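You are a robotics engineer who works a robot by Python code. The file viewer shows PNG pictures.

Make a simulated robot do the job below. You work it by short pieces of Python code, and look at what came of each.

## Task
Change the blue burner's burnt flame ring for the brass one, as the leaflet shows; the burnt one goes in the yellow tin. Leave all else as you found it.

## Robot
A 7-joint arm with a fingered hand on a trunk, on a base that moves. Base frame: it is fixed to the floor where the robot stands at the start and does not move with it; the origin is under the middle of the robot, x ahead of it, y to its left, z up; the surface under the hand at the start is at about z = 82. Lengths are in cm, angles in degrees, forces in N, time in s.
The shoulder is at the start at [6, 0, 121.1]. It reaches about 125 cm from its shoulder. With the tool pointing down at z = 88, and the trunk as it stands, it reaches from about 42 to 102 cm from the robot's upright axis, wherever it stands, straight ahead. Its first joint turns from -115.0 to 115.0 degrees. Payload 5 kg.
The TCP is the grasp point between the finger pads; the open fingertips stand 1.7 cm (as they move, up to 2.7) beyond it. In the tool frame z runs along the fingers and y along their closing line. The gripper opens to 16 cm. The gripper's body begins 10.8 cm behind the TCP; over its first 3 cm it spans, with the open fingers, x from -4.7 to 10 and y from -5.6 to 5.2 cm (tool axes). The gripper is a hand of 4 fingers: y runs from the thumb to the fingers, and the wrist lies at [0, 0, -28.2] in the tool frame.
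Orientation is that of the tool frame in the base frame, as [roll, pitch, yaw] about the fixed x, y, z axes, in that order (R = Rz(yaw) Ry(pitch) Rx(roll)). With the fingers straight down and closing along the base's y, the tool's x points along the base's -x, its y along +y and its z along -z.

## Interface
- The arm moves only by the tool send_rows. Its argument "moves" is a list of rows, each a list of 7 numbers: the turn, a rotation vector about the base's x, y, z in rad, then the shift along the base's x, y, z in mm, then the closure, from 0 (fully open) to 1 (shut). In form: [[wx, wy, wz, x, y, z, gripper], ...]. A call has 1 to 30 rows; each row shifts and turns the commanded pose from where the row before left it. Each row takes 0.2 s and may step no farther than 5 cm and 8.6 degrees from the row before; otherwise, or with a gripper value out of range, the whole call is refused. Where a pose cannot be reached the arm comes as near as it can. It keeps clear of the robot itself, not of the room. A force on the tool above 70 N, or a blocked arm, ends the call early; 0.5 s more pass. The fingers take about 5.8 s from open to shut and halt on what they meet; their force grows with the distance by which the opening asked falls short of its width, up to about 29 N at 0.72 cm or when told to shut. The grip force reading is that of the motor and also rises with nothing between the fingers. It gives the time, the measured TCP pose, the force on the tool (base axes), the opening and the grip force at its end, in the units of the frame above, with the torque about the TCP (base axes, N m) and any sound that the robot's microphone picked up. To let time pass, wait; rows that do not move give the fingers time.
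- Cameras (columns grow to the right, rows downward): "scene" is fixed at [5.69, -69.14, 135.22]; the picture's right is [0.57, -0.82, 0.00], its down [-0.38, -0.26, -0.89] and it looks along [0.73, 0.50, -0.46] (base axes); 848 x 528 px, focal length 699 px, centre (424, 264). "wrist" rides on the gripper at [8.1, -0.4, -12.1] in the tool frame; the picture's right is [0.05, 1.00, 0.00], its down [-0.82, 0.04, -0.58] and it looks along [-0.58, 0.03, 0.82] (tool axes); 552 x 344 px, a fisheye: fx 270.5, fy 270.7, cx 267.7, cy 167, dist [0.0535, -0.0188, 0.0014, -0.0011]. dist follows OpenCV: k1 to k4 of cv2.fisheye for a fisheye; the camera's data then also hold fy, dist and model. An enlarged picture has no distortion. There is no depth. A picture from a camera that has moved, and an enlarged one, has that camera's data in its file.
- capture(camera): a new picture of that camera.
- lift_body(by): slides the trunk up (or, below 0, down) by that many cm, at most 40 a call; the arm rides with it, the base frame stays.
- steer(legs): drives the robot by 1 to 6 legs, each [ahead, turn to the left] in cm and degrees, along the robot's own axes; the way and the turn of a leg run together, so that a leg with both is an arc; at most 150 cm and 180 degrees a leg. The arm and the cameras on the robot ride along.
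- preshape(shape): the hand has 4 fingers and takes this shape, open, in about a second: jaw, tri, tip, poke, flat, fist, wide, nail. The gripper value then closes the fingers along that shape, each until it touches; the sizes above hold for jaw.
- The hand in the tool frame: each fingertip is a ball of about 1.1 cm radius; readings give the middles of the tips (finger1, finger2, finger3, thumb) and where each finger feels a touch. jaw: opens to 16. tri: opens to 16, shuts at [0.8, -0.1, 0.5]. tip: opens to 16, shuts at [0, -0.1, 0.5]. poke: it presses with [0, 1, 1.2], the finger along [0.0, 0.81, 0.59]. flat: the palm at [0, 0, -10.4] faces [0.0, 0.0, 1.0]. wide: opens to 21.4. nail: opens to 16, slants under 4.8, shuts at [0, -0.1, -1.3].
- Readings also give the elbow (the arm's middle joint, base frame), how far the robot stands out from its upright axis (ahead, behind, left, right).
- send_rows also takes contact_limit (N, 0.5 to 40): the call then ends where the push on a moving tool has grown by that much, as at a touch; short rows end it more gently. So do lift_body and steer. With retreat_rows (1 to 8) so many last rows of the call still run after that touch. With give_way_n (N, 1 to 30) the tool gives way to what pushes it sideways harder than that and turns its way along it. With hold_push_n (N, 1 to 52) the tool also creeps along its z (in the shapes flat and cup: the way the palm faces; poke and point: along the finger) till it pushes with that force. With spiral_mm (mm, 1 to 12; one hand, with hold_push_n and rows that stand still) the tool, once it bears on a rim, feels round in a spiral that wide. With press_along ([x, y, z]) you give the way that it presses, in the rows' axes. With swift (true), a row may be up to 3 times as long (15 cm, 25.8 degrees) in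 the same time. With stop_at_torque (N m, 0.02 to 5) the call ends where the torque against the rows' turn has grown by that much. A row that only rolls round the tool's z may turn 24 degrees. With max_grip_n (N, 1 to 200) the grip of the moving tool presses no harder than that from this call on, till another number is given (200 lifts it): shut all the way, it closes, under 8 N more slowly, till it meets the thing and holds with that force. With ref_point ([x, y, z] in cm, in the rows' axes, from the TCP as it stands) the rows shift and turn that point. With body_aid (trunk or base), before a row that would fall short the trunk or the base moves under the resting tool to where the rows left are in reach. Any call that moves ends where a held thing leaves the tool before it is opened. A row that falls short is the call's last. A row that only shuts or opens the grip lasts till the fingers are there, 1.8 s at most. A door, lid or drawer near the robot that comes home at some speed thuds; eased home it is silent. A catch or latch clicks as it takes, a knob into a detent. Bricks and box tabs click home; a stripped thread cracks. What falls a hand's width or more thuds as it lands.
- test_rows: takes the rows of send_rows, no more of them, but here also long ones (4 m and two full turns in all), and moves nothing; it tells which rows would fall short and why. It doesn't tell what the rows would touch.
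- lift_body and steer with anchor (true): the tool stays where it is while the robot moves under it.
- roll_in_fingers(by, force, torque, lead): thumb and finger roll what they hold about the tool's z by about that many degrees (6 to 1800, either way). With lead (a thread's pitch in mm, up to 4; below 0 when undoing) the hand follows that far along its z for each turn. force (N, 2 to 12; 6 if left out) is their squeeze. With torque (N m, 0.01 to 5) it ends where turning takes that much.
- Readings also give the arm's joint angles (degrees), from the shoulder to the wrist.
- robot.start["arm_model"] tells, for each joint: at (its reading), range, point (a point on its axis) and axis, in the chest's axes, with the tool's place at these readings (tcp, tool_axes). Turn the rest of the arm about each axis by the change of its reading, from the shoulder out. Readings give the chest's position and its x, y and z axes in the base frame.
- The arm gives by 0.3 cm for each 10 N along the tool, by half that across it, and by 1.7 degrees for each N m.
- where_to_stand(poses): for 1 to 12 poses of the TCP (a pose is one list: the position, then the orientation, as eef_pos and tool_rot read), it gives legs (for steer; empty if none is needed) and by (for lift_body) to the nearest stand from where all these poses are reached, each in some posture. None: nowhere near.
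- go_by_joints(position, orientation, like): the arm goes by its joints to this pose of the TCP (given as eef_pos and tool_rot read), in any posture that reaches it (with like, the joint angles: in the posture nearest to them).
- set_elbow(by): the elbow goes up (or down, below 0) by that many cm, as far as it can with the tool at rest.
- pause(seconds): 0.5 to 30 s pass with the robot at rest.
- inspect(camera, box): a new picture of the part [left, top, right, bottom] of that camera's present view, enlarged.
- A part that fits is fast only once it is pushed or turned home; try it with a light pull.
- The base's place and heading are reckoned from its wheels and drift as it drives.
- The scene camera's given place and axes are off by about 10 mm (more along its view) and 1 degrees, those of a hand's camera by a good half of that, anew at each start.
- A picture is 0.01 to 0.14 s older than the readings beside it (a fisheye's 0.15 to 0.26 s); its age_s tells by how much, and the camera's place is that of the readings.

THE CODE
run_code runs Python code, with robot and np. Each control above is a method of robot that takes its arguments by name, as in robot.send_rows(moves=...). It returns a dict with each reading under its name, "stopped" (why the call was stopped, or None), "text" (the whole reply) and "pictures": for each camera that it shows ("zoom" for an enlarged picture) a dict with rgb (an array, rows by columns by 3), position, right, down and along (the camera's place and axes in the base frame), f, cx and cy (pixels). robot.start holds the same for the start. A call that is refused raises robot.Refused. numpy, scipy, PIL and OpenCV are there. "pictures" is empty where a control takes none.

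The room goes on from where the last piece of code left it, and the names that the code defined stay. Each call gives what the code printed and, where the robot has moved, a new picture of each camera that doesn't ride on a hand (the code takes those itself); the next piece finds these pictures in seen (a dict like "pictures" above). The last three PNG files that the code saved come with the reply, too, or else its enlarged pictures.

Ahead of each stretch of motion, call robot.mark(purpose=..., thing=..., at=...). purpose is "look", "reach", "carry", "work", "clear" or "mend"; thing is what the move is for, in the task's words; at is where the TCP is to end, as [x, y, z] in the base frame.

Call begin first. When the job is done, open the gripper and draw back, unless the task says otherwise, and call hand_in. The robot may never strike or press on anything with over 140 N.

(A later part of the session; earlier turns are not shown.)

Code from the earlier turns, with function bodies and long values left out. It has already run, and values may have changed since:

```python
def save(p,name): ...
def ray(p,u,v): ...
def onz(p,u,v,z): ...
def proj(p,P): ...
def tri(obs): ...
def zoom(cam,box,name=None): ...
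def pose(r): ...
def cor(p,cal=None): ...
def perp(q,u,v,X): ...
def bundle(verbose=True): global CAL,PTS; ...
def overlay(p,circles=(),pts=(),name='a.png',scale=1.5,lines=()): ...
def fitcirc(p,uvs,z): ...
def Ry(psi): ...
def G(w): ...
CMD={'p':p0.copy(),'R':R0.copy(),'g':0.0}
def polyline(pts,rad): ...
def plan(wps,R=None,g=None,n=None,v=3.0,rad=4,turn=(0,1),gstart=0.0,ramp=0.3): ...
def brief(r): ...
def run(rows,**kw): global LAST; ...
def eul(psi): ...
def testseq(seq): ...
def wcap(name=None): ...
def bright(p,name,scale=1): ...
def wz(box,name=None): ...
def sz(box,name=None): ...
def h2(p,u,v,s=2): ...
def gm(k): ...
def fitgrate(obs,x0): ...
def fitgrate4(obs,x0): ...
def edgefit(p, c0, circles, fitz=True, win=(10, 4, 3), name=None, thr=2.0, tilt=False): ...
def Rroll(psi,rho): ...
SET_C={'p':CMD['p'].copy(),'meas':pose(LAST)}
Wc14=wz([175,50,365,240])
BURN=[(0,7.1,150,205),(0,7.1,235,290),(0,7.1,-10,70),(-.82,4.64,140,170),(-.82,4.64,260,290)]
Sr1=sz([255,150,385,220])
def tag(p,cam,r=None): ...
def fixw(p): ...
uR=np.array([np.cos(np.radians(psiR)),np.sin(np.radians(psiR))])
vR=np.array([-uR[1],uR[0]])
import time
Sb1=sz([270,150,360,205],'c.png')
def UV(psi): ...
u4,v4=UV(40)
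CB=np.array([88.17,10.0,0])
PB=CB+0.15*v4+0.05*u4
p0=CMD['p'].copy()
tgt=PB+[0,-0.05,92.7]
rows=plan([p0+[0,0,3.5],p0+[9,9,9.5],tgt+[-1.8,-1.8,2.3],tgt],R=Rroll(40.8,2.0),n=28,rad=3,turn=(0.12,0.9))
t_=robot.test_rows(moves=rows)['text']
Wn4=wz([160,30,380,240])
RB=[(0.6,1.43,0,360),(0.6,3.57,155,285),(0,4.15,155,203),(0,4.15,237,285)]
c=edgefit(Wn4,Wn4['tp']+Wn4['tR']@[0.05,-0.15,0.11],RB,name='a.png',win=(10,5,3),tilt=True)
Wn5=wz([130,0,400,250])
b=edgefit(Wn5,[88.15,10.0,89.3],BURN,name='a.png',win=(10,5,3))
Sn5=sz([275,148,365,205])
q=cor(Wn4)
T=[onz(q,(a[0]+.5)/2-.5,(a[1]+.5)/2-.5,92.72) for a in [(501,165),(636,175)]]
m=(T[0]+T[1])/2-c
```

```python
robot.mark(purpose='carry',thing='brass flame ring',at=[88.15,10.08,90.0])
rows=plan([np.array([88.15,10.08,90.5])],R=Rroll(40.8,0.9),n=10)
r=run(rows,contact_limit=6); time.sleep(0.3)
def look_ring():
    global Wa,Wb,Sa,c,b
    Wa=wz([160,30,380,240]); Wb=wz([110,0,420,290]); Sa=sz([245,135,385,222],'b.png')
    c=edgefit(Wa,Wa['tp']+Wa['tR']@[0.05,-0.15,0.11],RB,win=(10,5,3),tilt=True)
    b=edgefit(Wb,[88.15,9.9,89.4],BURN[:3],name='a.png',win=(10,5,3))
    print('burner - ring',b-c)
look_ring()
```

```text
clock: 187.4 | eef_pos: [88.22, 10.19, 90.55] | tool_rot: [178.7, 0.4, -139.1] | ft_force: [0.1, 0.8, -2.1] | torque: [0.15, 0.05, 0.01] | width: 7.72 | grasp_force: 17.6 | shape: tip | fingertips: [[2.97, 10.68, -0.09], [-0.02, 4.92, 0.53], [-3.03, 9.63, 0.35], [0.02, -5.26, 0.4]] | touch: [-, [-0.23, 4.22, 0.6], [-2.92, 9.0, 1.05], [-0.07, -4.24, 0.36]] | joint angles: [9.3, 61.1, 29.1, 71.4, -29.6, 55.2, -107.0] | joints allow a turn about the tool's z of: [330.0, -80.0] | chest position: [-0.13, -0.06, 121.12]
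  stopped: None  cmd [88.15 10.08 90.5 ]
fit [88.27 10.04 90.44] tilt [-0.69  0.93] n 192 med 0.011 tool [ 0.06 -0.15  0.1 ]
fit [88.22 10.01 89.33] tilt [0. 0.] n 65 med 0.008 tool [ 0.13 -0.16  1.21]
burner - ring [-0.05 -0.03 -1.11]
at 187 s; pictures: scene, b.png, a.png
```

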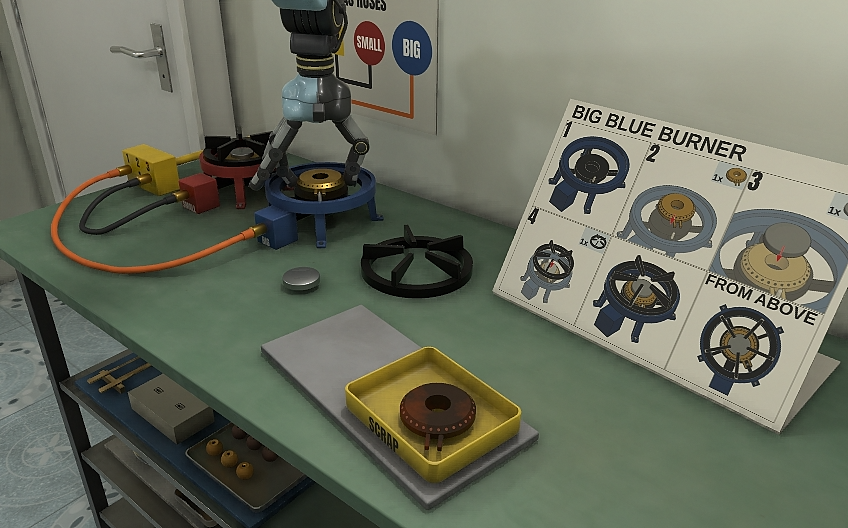

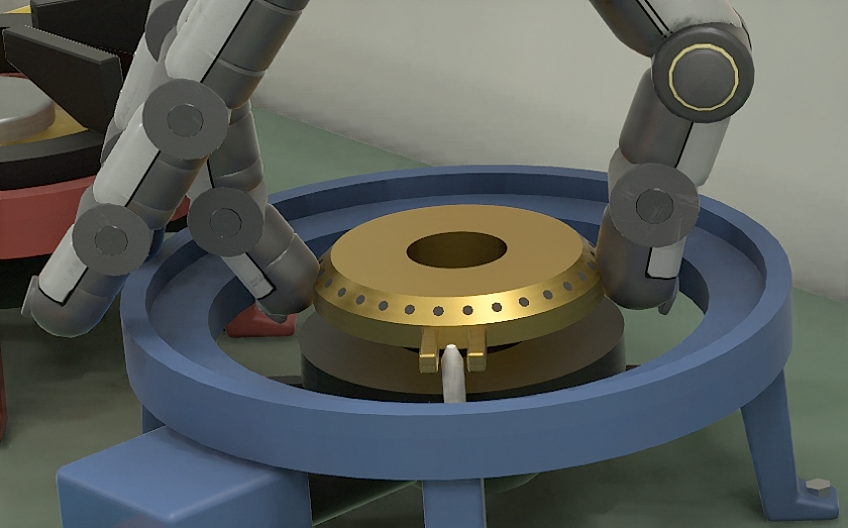

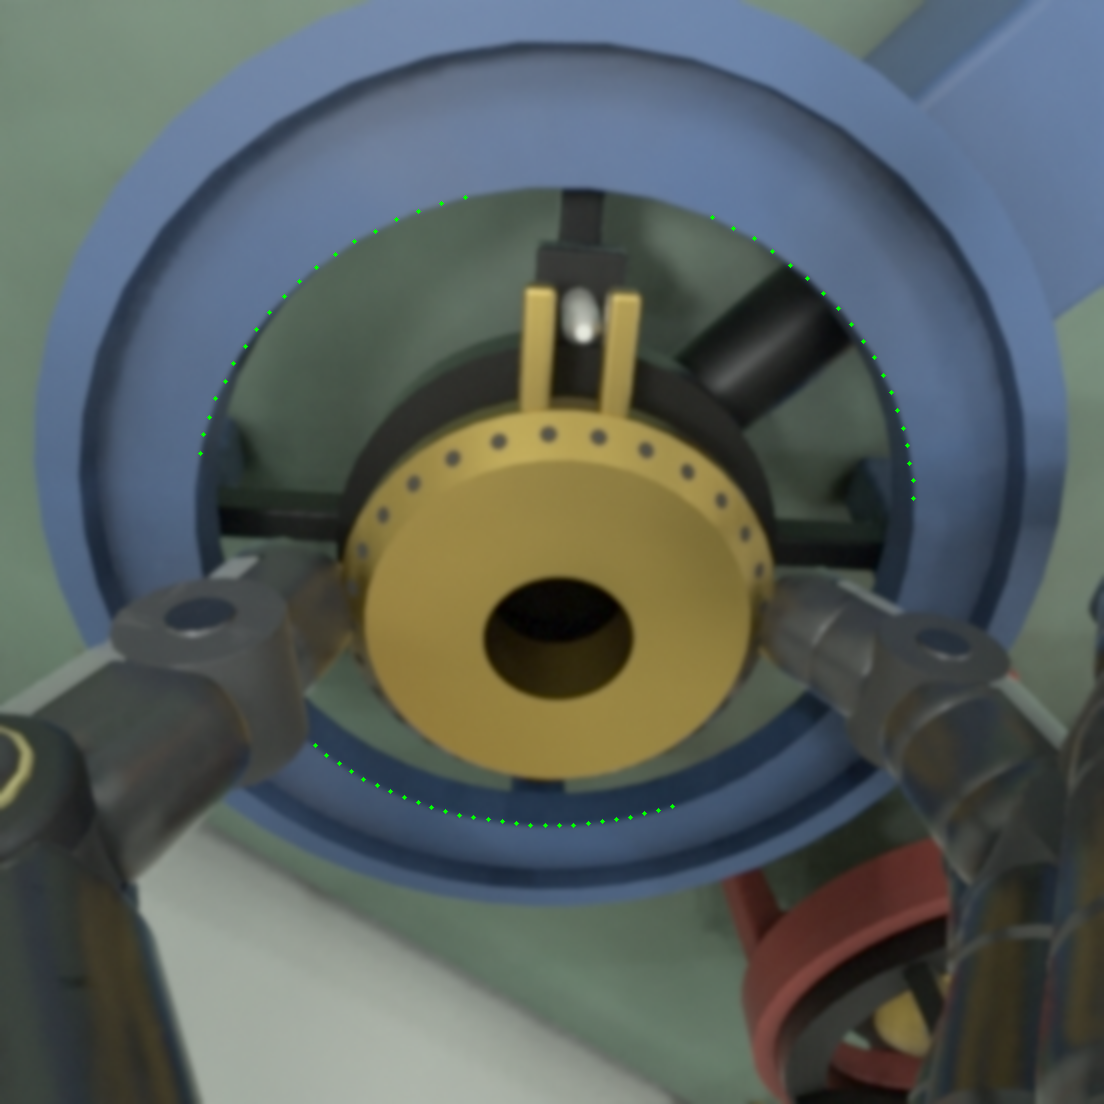

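```python
robot.mark(purpose='carry',thing='brass flame ring',at=[88.1,10.04,89.8])
g=CMD['g']
rows=[[0,0,0,-0.2,-0.2,-1.0,g]]*2+[[0,0,0,0,0,-1.0,g]]*6
r=run(rows,contact_limit=8); time.sleep(0.3)
look_ring()
```

```text
clock: 189.9 | eef_pos: [88.08, 10.13, 89.98] | tool_rot: [178.4, 0.4, -139.0] | ft_force: [-0.7, 0.4, -2.0] | torque: [0.08, 0.03, 0.01] | width: 7.68 | grasp_force: 17.8 | shape: tip | fingertips: [[2.97, 10.68, -0.09], [-0.02, 4.92, 0.53], [-3.02, 9.8, 0.27], [0.02, -5.26, 0.4]] | touch: [-, [-0.21, 4.14, 0.58], [-2.84, 9.1, 0.49], [-0.13, -4.24, 0.41]] | joint angles: [9.4, 61.4, 29.1, 71.6, -29.6, 54.7, -107.1] | joints allow a turn about the tool's z of: [330.0, -80.0] | chest position: [-0.13, -0.05, 121.11] | stopped in row 8: the force on the tool changed by as much as was asked; the commanded pose now lies on the row's line, as far along as the tool got
  stopped: stopped in row 8: the force on the tool changed by as much as was asked; the commanded pose now lies on the row's line, as far along as the tool got  cmd [88.08 10.13 89.98]
fit [88.14  9.97 89.88] tilt [-0.32  1.35] n 193 med 0.012 tool [ 0.06 -0.16  0.09]
fit [88.16  9.92 89.41] tilt [0. 0.] n 65 med 0.008 tool [ 0.08 -0.23  0.56]
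burner - ring [ 0.02 -0.05 -0.47]
at 190 s; pictures: scene, b.png, a.png
```

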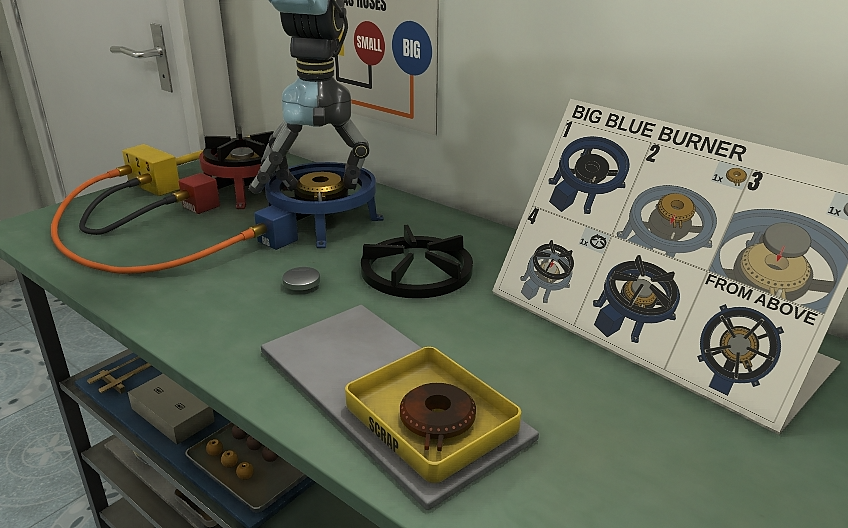

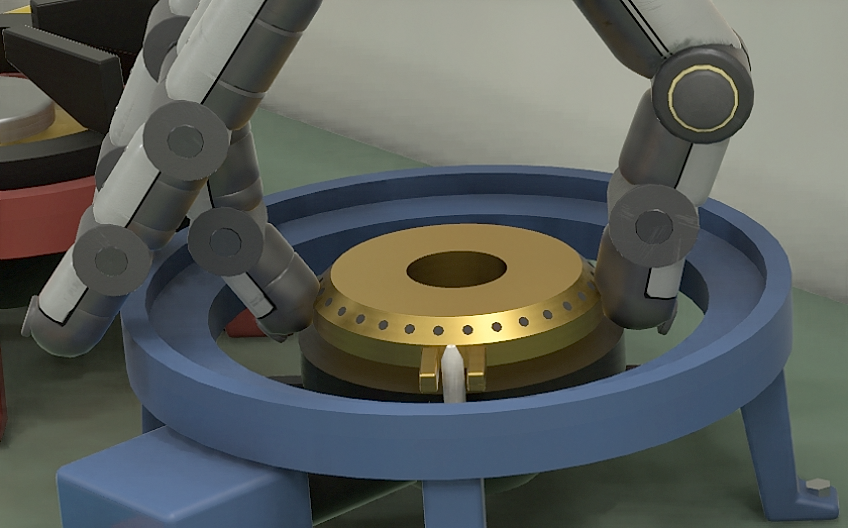

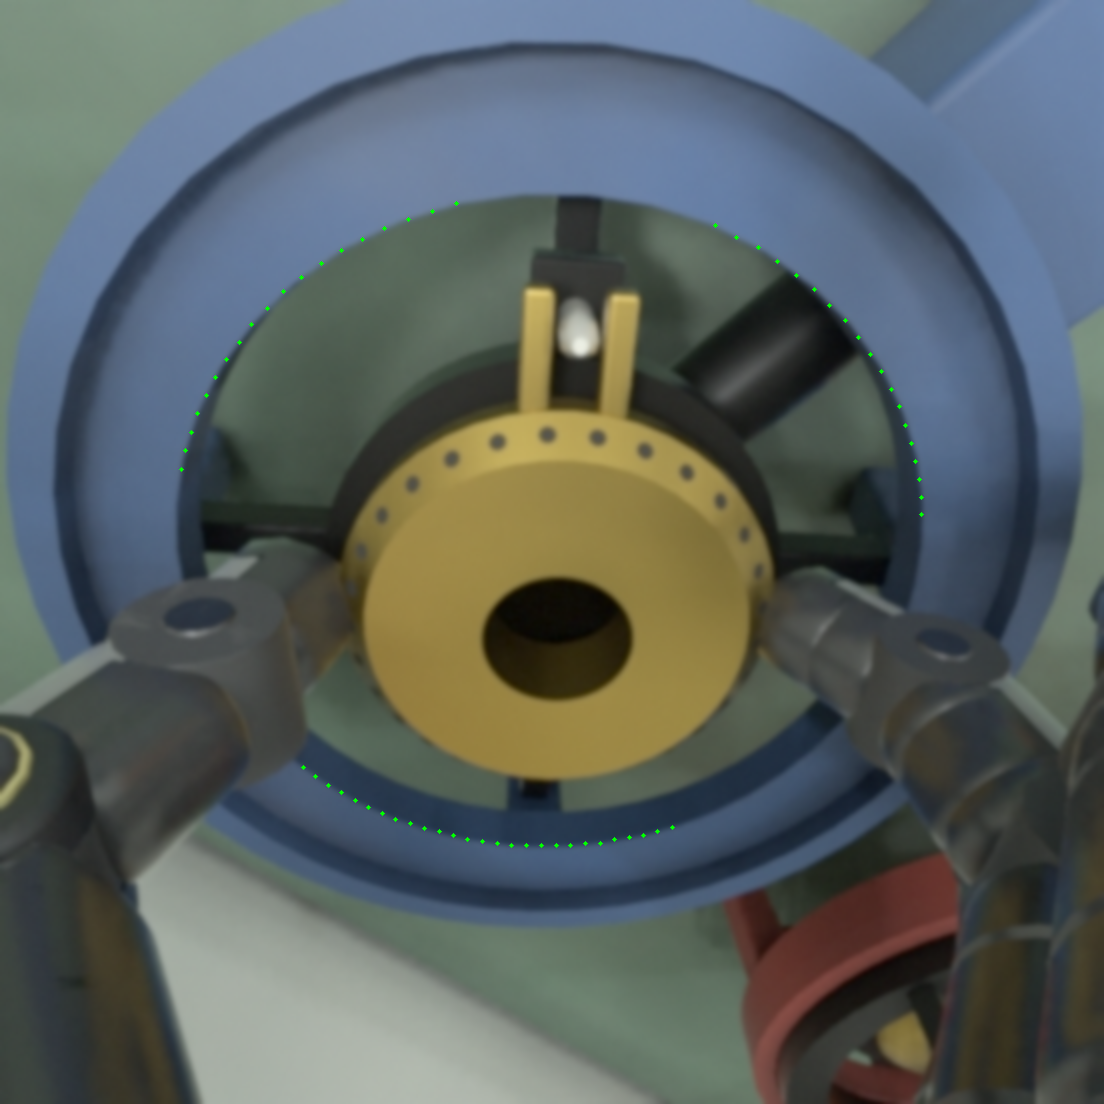

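```python
robot.mark(purpose='clear',thing='brass flame ring',at=[88.08,10.13,89.98])
g=G(8.6)
r=run([[0,0,0,0,0,0,g]]*2); time.sleep(0.4)
Wa=wz([160,30,380,240]); Wb=wz([110,0,420,290]); Sa=sz([255,145,385,215],'b.png')
c=edgefit(Wa,[88.15,9.95,89.3],RB,win=(14,5,3),tilt=True,name='a.png')
b=edgefit(Wb,[88.15,9.9,89.4],BURN[:3],win=(10,5,3)); print(b-c)
for S_ in (Sa,Sr1): edgefit(S_,[87.95,9.95,89.16],[(0.6,1.43,0,360),(0.6,3.57,-30,120)],win=(10,4,3),fitz=False,tilt=True)
```

```text
clock: 191.2 | eef_pos: [88.13, 10.09, 90.01] | tool_rot: [178.7, 0.5, -139.0] | ft_force: [0.8, 0.7, 0.6] | mean force: [-0.59, 0.72, -0.39] | torque: [0.09, 0.04, 0.01] | width: 8.52 | grasp_force: 0.1 | shape: tip | fingertips: [[3.02, 10.31, 0.13], [-0.02, 5.28, 0.61], [-2.98, 9.89, 0.15], [0.04, -5.65, 0.43]] | touch: [-, -, [-2.82, 8.99, 0.61], -] | joint angles: [9.3, 61.4, 29.0, 71.6, -29.7, 54.7, -107.0] | joints allow a turn about the tool's z of: [330.0, -80.0] | chest position: [-0.15, -0.06, 121.12]
  stopped: None  cmd [88.08 10.13 89.98]
fit [88.17  9.95 89.33] tilt [-1.12  0.9 ] n 194 med 0.011 tool [ 0.07 -0.14  0.68]
fit [88.16  9.92 89.42] tilt [0. 0.] n 65 med 0.008 tool [ 0.1  -0.16  0.59]
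[-0.01 -0.03  0.09]
fit [88.02 10.05 89.16] tilt [ 0.06 -0.33] n 169 med 0.008 tool 
fit [88.04  9.99 89.16] tilt [ 0.02 -0.4 ] n 167 med 0.007 tool
at 191 s; pictures: scene, b.png, a.png
```

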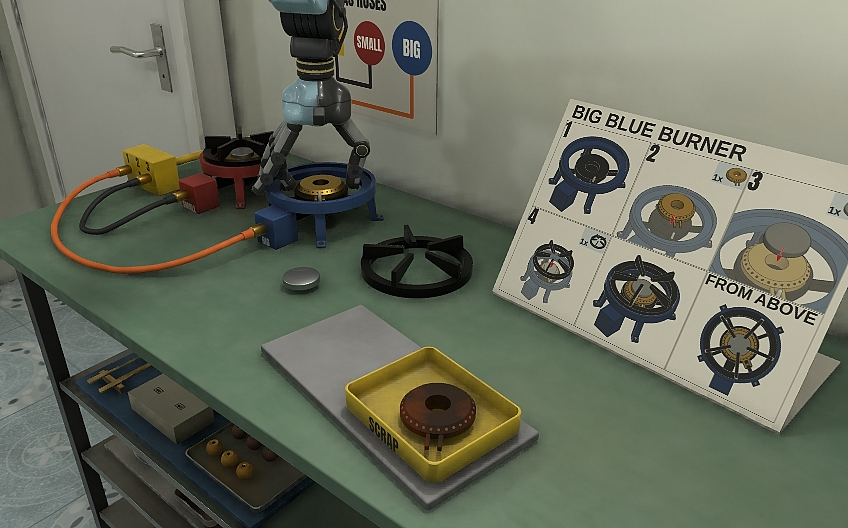

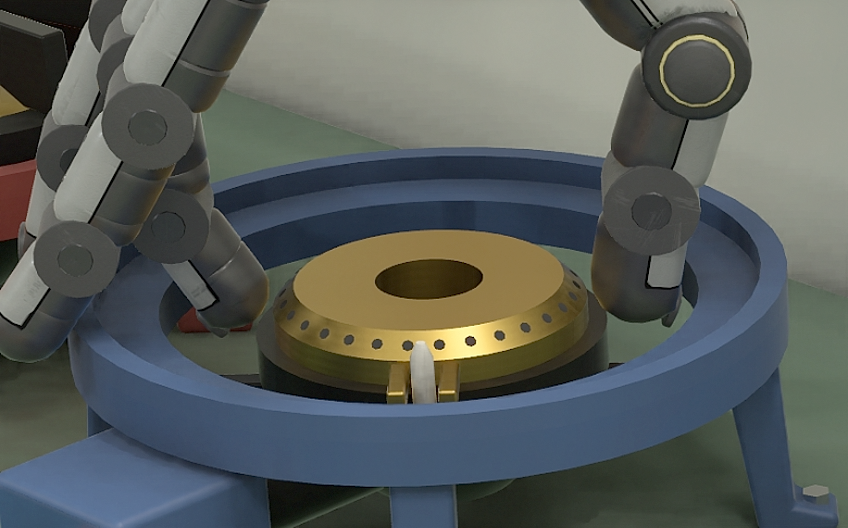

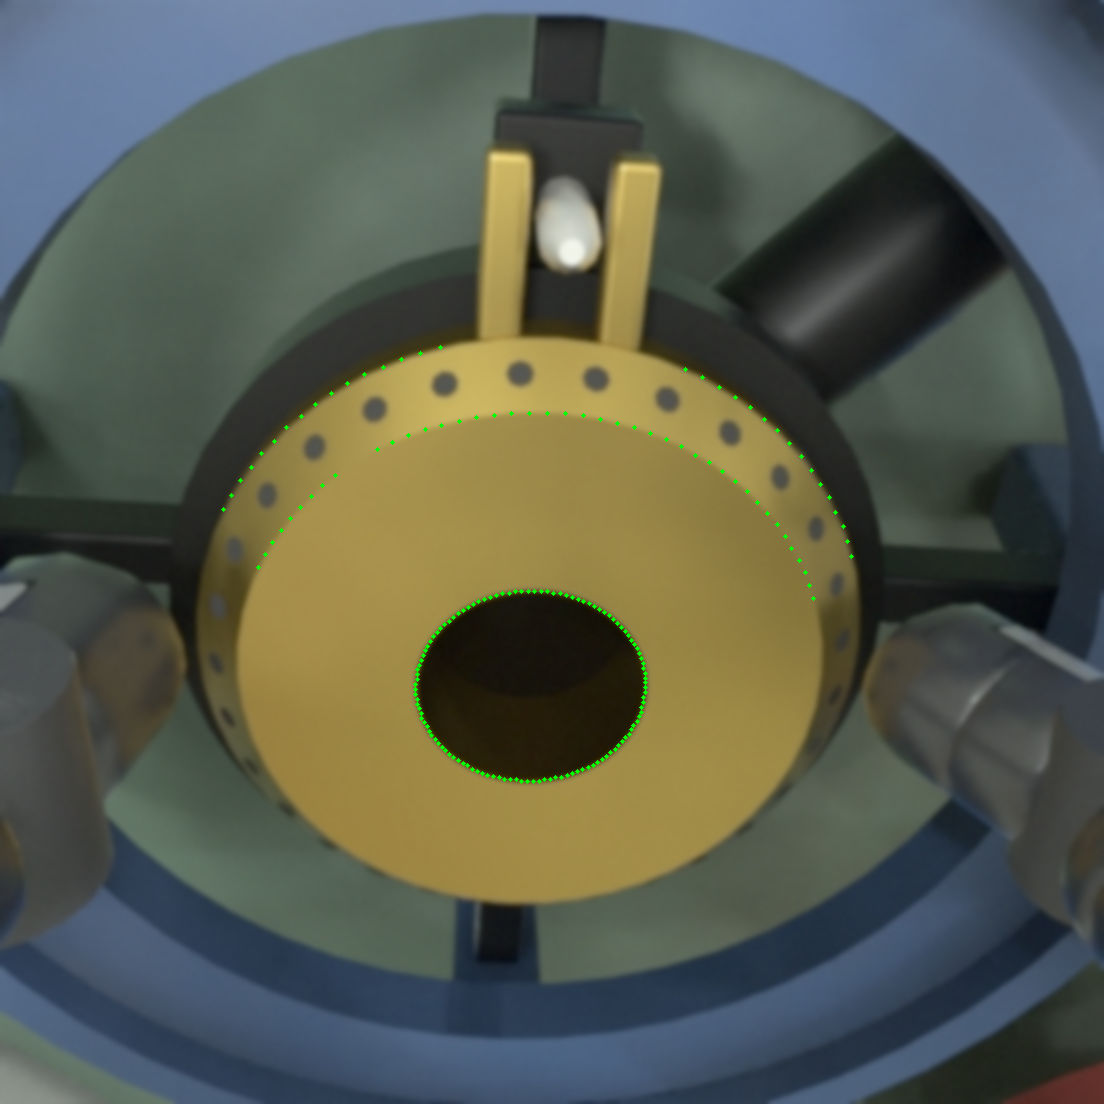

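```python
print(SET_C)
robot.mark(purpose='reach',thing='burner cap',at=[69.0,-2.5,83.9])
p0=CMD['p'].copy(); tgt=np.array([69.0,-2.5,86.3])
rows=plan([p0+[0,0,4.3],tgt+[2.5,1.7,7.2],tgt],R=Rroll(30,2.3),g=G(6.6),n=20,rad=3,turn=(0.15,0.85),gstart=0.15)
t_=robot.test_rows(moves=rows)['text']; assert t_.startswith('every row')
print(np.round(p0+np.cumsum(np.array(rows)[:,3:6],0)/10,1))
r=run(rows); time.sleep(0.3)
CAPC=[(0,2.76,-30,80),(0,2.7,180,270)]
Wk1=wz([175,50,365,240]); Sk1=sz([255,240,345,305],'b.png')
c=edgefit(Wk1,[69.15,-2.55,84.0],CAPC,win=(14,5,3),name='a.png')
c0=edgefit(Wc14,[69.15,-2.55,84.0],CAPC,win=(14,5,3),name='c.png')
```

```text
{'p': array([69.  , -2.5 , 83.88]), 'meas': (array([69.12, -2.44, 83.93]), array([[-0.87, -0.5 , -0.03],
       [-0.5 ,  0.87,  0.04],
       [ 0.01,  0.05, -1.  ]]))}
[[88.1 10.1 90.1]
 [88.1 10.1 90.4]
 [88.1 10.1 91.2]
 [87.9 10.  92.5]
 [86.8  9.3 93.7]
 [85.1  8.2 94.1]
 [83.3  7.  94.1]
 [81.6  5.8 94. ]
 [79.8  4.7 93.9]
 [78.   3.5 93.8]
 [76.3  2.4 93.7]
 [74.5  1.2 93.6]
 [72.8  0.1 93.2]
 [71.3 -0.9 92.1]
 [70.4 -1.5 90.3]
 [69.8 -1.9 88.7]
 [69.4 -2.2 87.4]
 [69.1 -2.4 86.7]
 [69.  -2.5 86.4]
 [69.  -2.5 86.3]]
clock: 195.6 | eef_pos: [68.94, -2.57, 86.24] | tool_rot: [178.1, -0.2, -150.0] | ft_force: [-0.5, -0.1, 0.5] | torque: [0.01, 0.01, -0.02] | width: 6.57 | grasp_force: 0.1 | shape: tip | fingertips: [[2.96, 12.56, -1.48], [0.0, 4.31, 0.63], [-3.03, 12.23, -1.2], [-0.01, -4.57, 0.39]] | joint angles: [21.0, 47.8, 23.5, 107.2, -30.4, 32.5, -98.0] | joints allow a turn about the tool's z of: [350.0, -100.0] | chest position: [-0.15, -0.07, 121.12]
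  stopped: None  cmd [69.  -2.5 86.3]
fit [69.08 -2.62 83.84] tilt [0. 0.] n 67 med 0.008 tool [-0.1  -0.19  2.4 ]
fit [69.15 -2.5  83.88] tilt [0. 0.] n 64 med 0.008 tool [ 0.   -0.07  0.05]
at 196 s; pictures: scene, b.png, a.png, c.png
```

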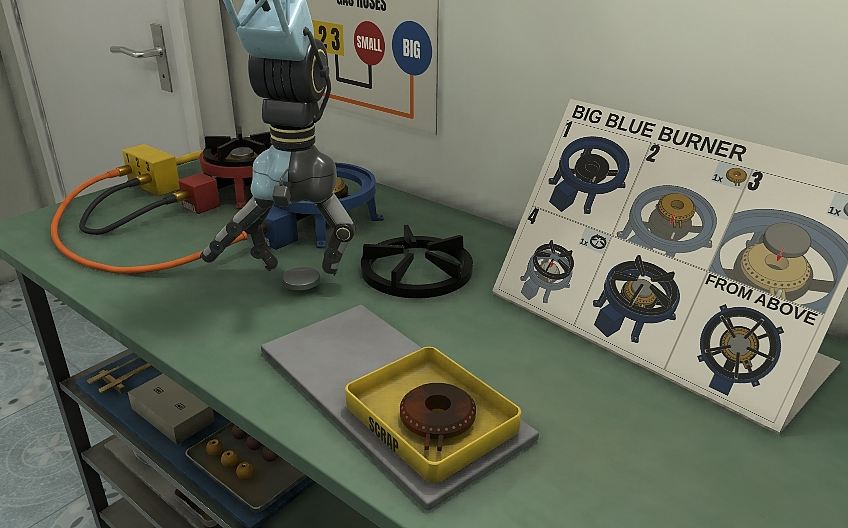

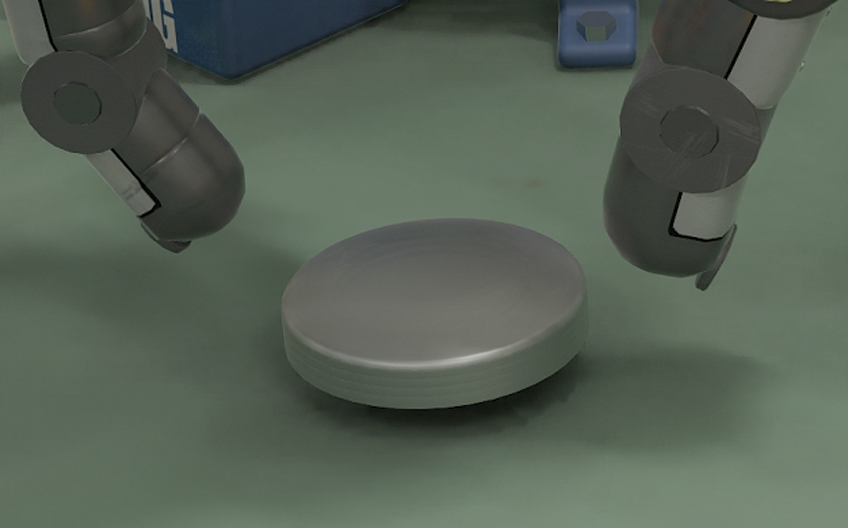

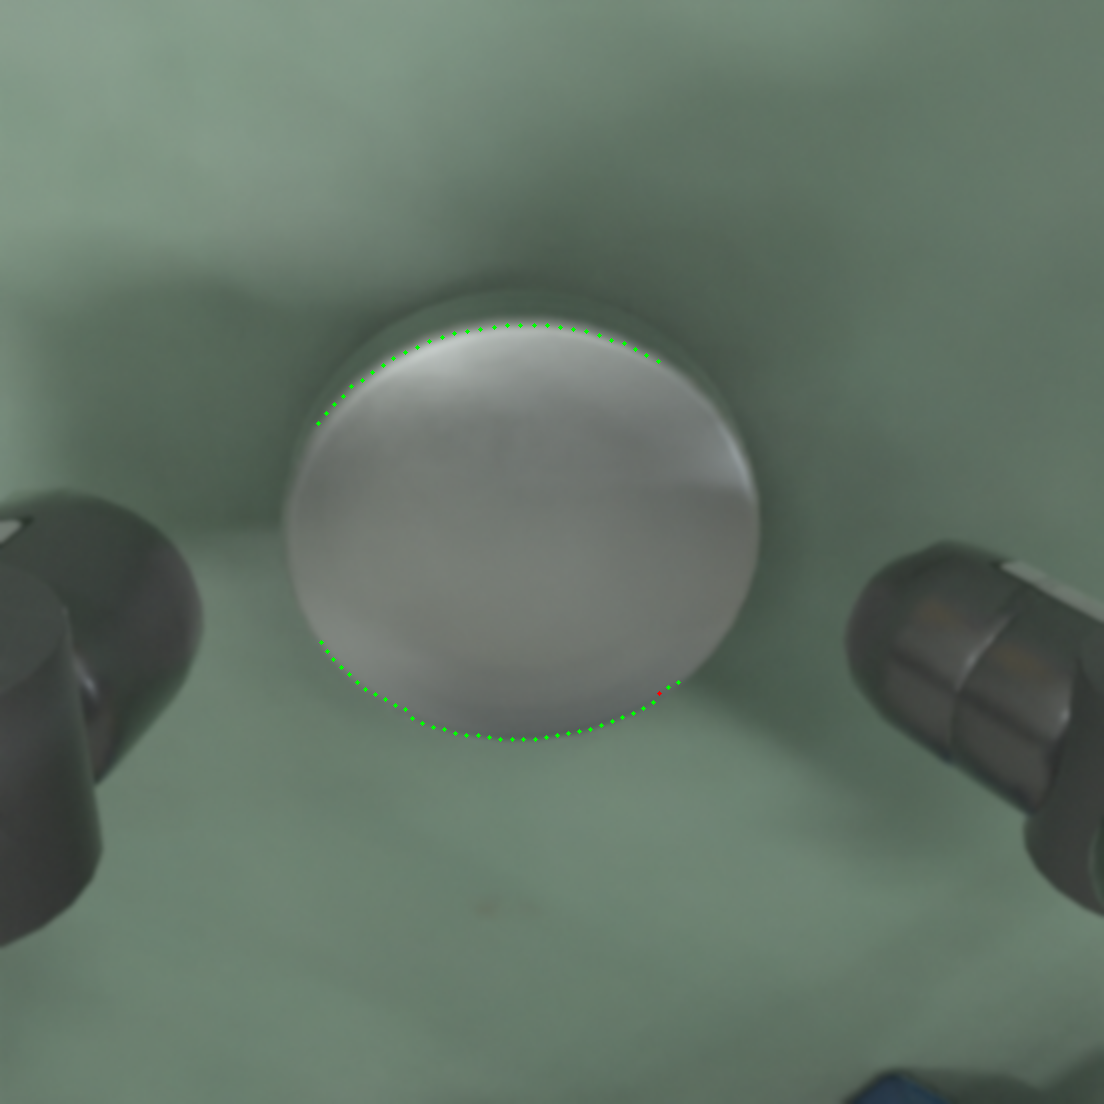

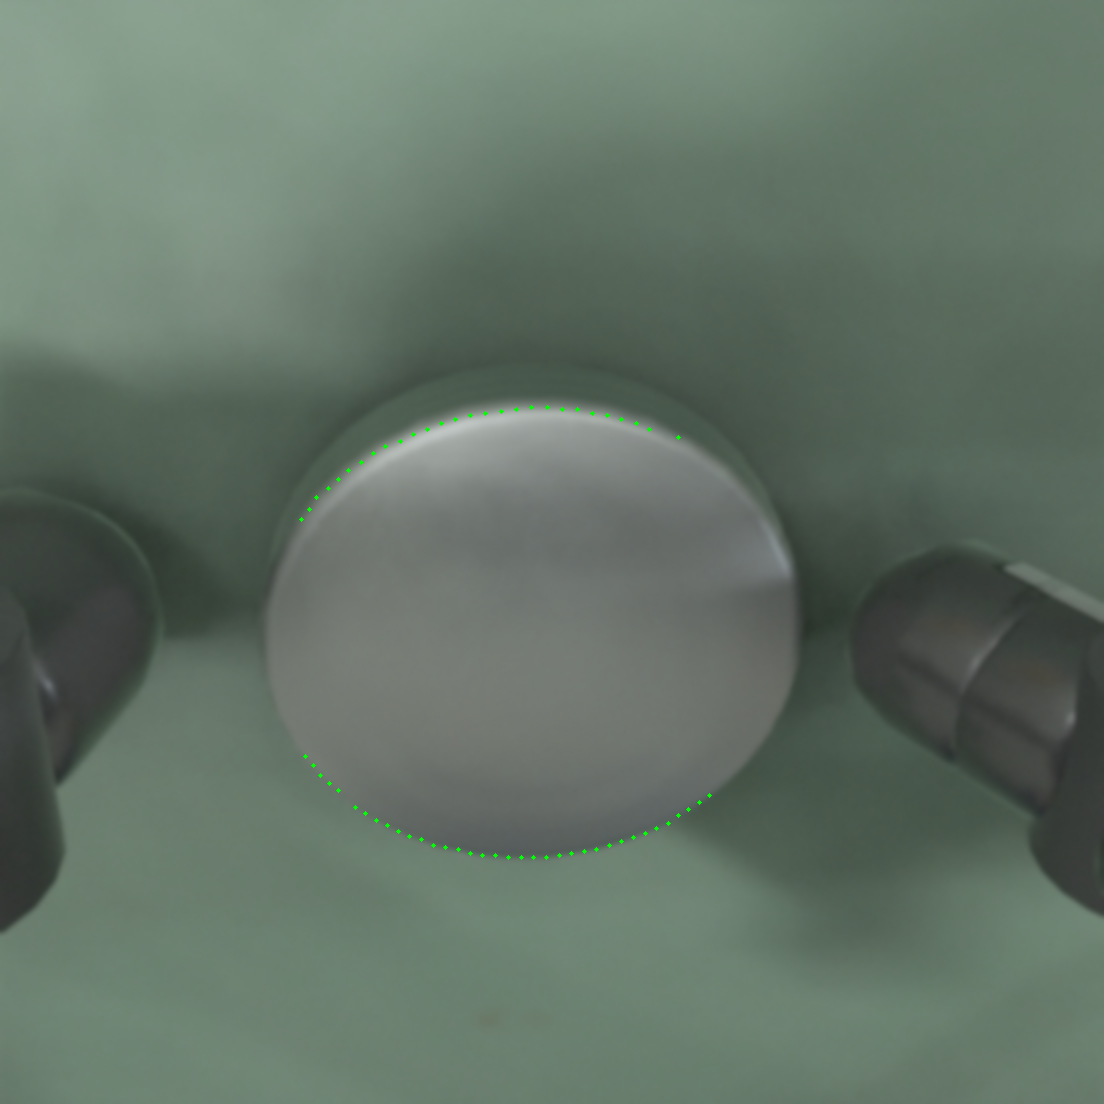

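```python
robot.mark(purpose='reach',thing='burner cap',at=[69.08,-2.46,83.93])
rows=plan([np.array([69.08,-2.46,83.93])],R=Rroll(30,2.0),g=G(6.1),n=8)
r=run(rows,contact_limit=5); time.sleep(0.3)
Wk2=wz([175,50,365,240]); Sk2=sz([255,245,345,305],'b.png')
c=edgefit(Wk2,[69.1,-2.6,83.85],CAPC,win=(14,5,3),name='a.png')
```

```text
clock: 197.7 | eef_pos: [69.07, -2.43, 83.98] | tool_rot: [178.6, -0.3, -150.2] | ft_force: [0.5, -0.1, -0.6] | torque: [0.02, -0.01, -0.02] | width: 6.11 | grasp_force: 0.1 | shape: tip | fingertips: [[2.96, 12.56, -1.48], [0.02, 4.08, 0.56], [-2.96, 12.54, -1.61], [-0.02, -4.26, 0.43]] | joint angles: [19.5, 49.8, 21.7, 106.9, -31.8, 30.4, -96.6] | joints allow a turn about the tool's z of: [350.0, -100.0] | chest position: [-0.14, -0.07, 121.12]
  stopped: None  cmd [69.08 -2.46 83.93]
fit [69.13 -2.56 83.96] tilt [0. 0.] n 65 med 0.008 tool [ 0.01 -0.14  0.01]
at 198 s; pictures: scene, b.png, a.png
```

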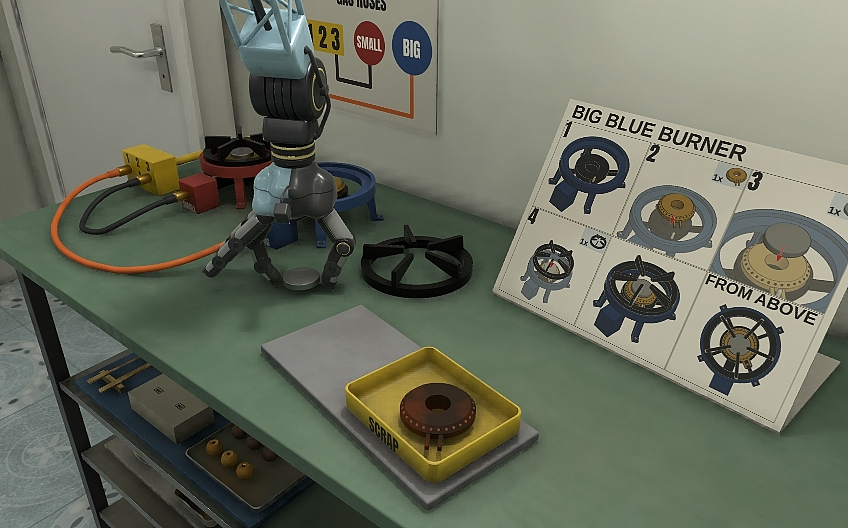

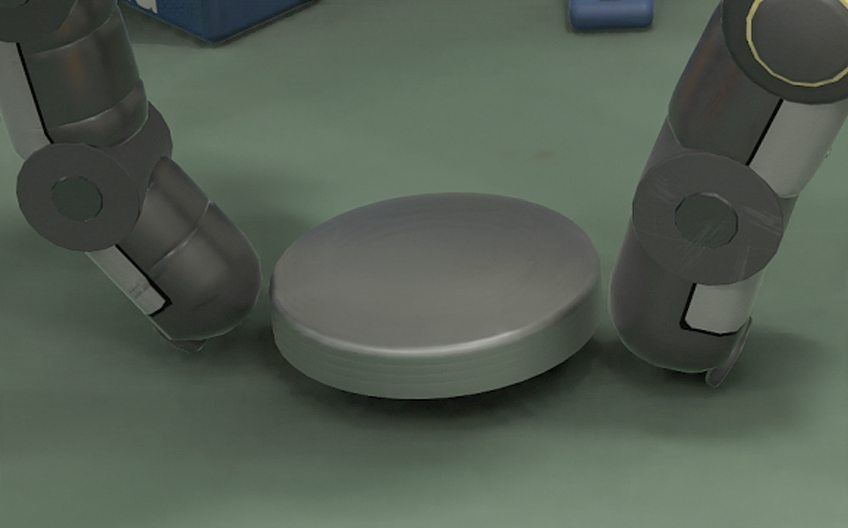

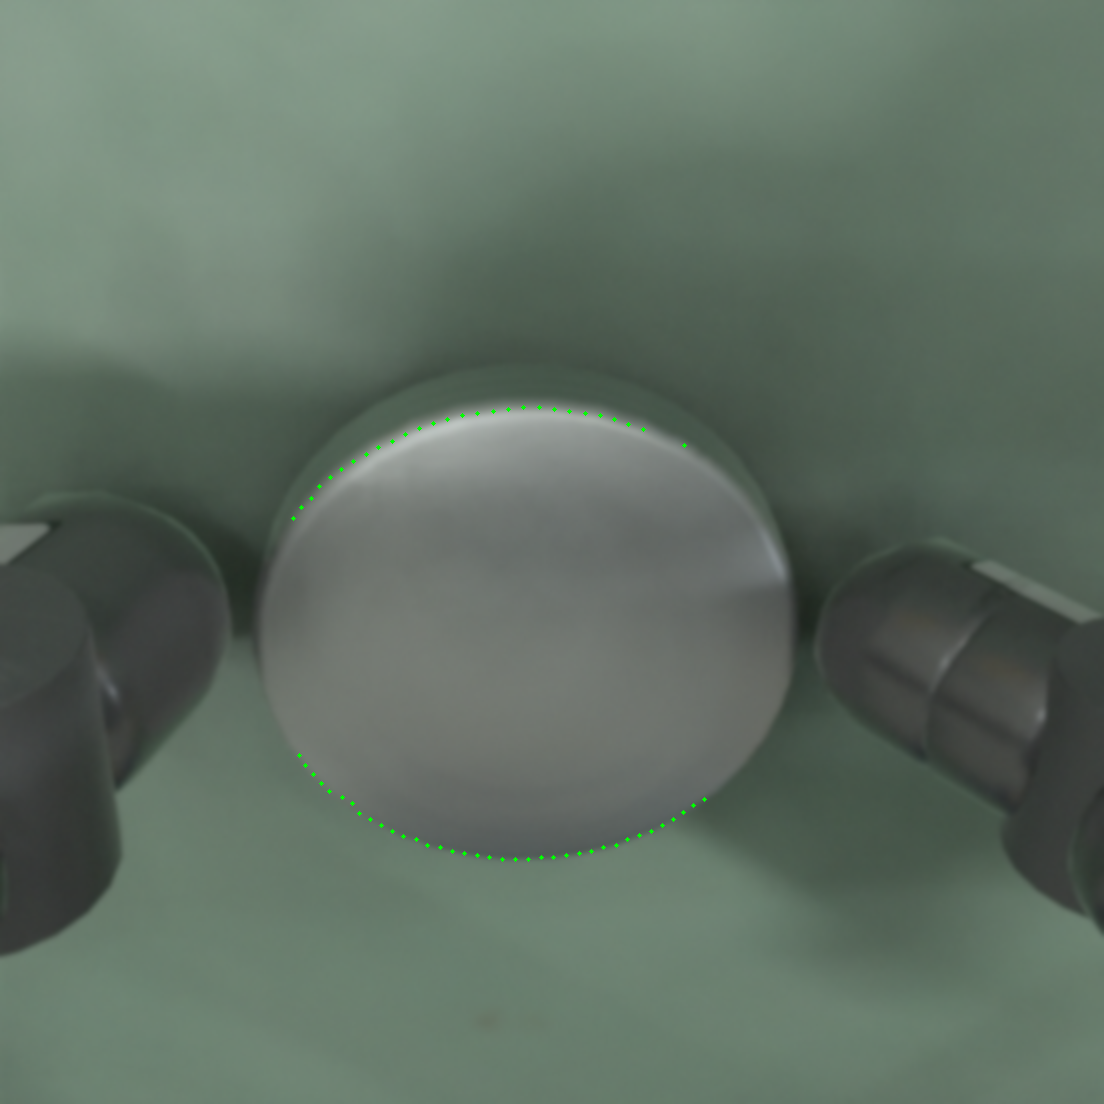

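```python
g=G(4.0)
r=run([[0,0,0,0,0,0,g]]*4,max_grip_n=18); time.sleep(0.3)
Wk3=wz([175,50,365,240]); Sk3=sz([255,245,345,305],'b.png')
c=edgefit(Wk3,[69.1,-2.6,83.95],CAPC,win=(14,5,3),name='a.png')
```

```text
clock: 199.6 | eef_pos: [69.06, -2.46, 83.96] | tool_rot: [178.6, -0.3, -150.2] | ft_force: [0.7, -0.9, 0.0] | mean force: [-0.09, -0.03, -0.03] | torque: [-0.05, 0.02, -0.01] | width: 4.94 | grasp_force: 18.3 | shape: tip | fingertips: [[2.98, 10.23, 0.16], [0.0, 3.4, 0.6], [-2.98, 9.7, 0.31], [0.06, -3.72, 0.42]] | touch: [-, [0.05, 2.66, 0.7], -, [0.02, -2.84, 0.45]] | joint angles: [19.5, 49.9, 21.7, 106.8, -31.7, 30.4, -96.6] | joints allow a turn about the tool's z of: [350.0, -100.0] | chest position: [-0.14, -0.07, 121.12]
  stopped: None  cmd [69.08 -2.46 83.93]
fit [69.16 -2.62 84.01] tilt [0. 0.] n 64 med 0.007 tool [-0.01 -0.18 -0.05]
at 200 s; pictures: scene, b.png, a.png
```

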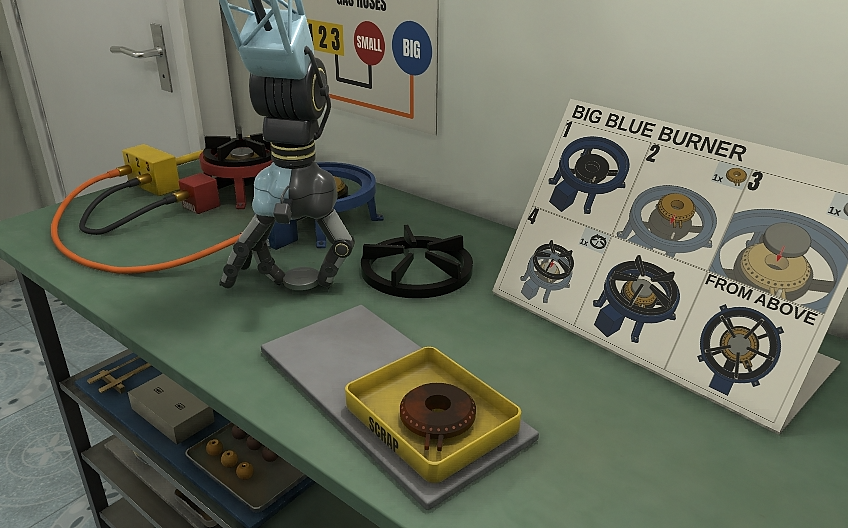

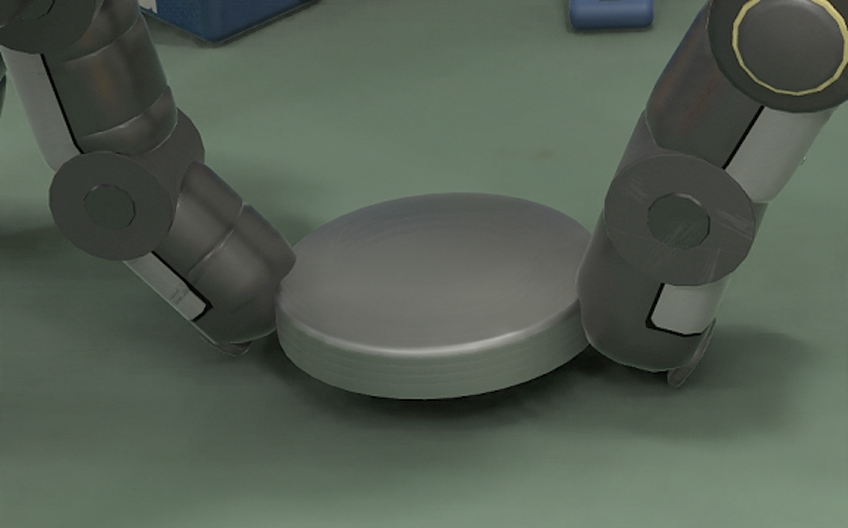

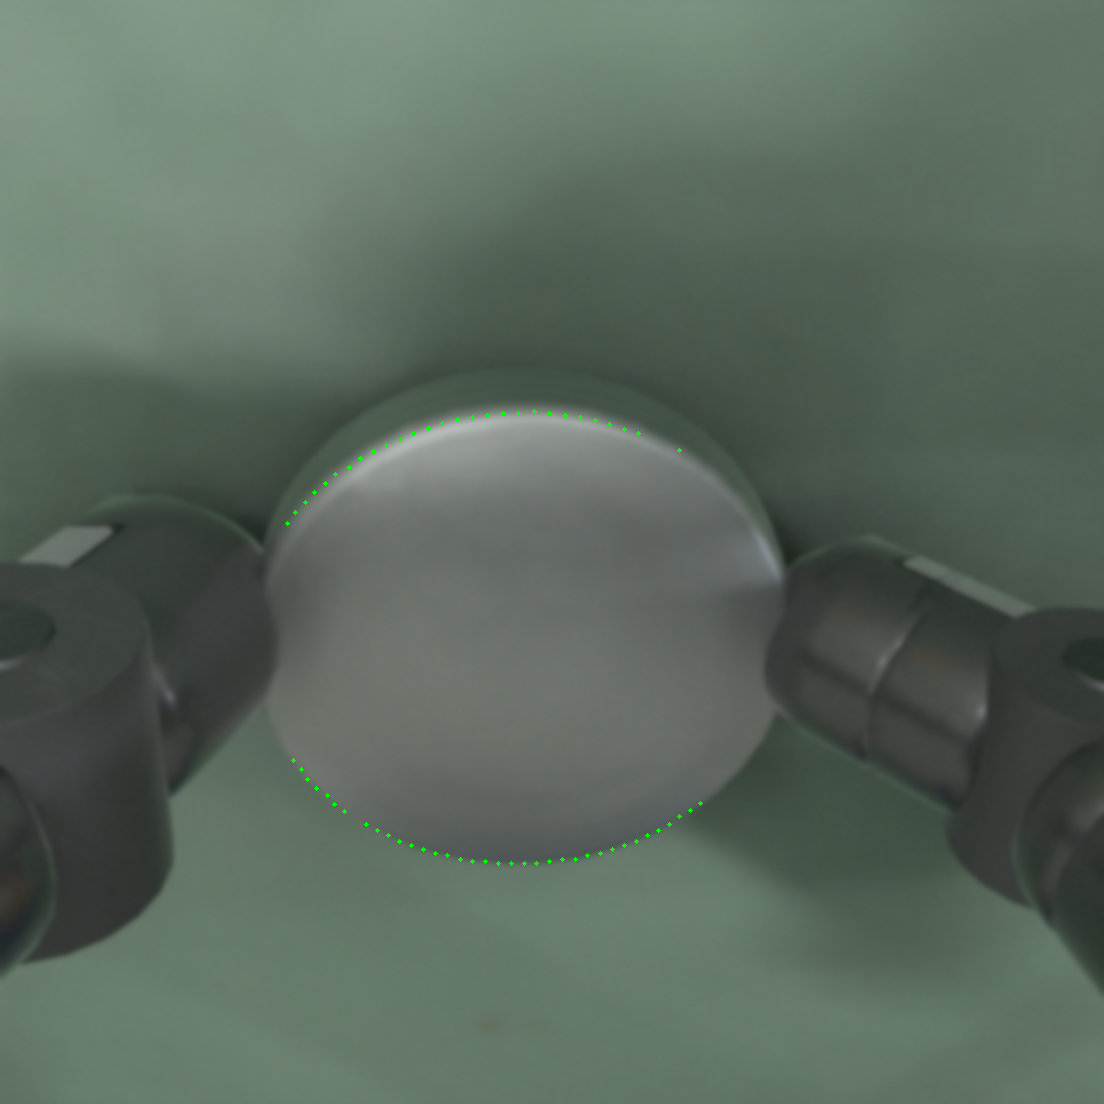

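```python
robot.mark(purpose='carry',thing='burner cap',at=[88.08,10.1,91.4])
p0=CMD['p'].copy(); tgt=np.array([88.08,10.08,92.3])
rows=plan([p0+[0,0,2.5],p0+[3.5,2.2,10.6],tgt+[-1.2,-0.8,2.4],tgt],R=Rroll(30,1.2),n=22,rad=3,turn=(0.15,0.85))
t_=robot.test_rows(moves=rows)['text']; assert t_.startswith('every row')
r=run(rows); time.sleep(0.3)
def look_cap():
    global Wa,Wb,Sa,c,b,rg
    Wa=wz([175,50,365,240]); Wb=wz([110,0,420,290]); Sa=sz([275,148,365,205],'b.png')
    c=edgefit(Wa,Wa['tp']+Wa['tR']@[0,-0.18,-0.05],CAPC,win=(10,5,3),name='c.png')
    b=edgefit(Wb,[88.15,9.9,89.4],BURN[:3],win=(10,5,3))
    rg=edgefit(Wb,b+[0,0,-0.1],[(0,4.15,130,203),(0,4.15,237,290),(0.6,3.57,140,280)],name='a.png',win=(4,3,2),fitz=False)
    print('burner - cap',b-c,'ring - cap',rg-c)
look_cap()
```

```text
clock: 204.4 | eef_pos: [88.02, 10.04, 92.24] | tool_rot: [179.5, 0.1, -150.2] | ft_force: [0.3, 0.4, -2.2] | torque: [-0.01, -0.02, 0.03] | width: 4.91 | grasp_force: 17.9 | shape: tip | fingertips: [[2.97, 9.61, 0.43], [0.0, 3.4, 0.6], [-3.0, 9.38, 0.53], [0.06, -3.72, 0.42]] | touch: [-, [-0.03, 2.57, 0.64], -, [-0.07, -2.73, 0.43]] | joint angles: [7.8, 58.9, 26.4, 72.1, -26.9, 55.2, -97.1] | joints allow a turn about the tool's z of: [310.0, -90.0] | chest position: [-0.13, -0.06, 121.12]
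  stopped: None  cmd [88.08 10.08 92.3 ]
fit [88.11  9.86 92.33] tilt [0. 0.] n 62 med 0.009 tool [ 0.01 -0.2  -0.09]
fit [88.12 10.01 89.39] tilt [0. 0.] n 65 med 0.008 tool [-0.06 -0.1   2.85]
fit [88.14 10.05 89.29] tilt [0. 0.] n 86 med 0.021 tool [-0.1  -0.07  2.95]
burner - cap [ 0.01  0.15 -2.94] ring - cap [ 0.03  0.19 -3.04]
at 204 s; pictures: scene, b.png, c.png, a.png
```

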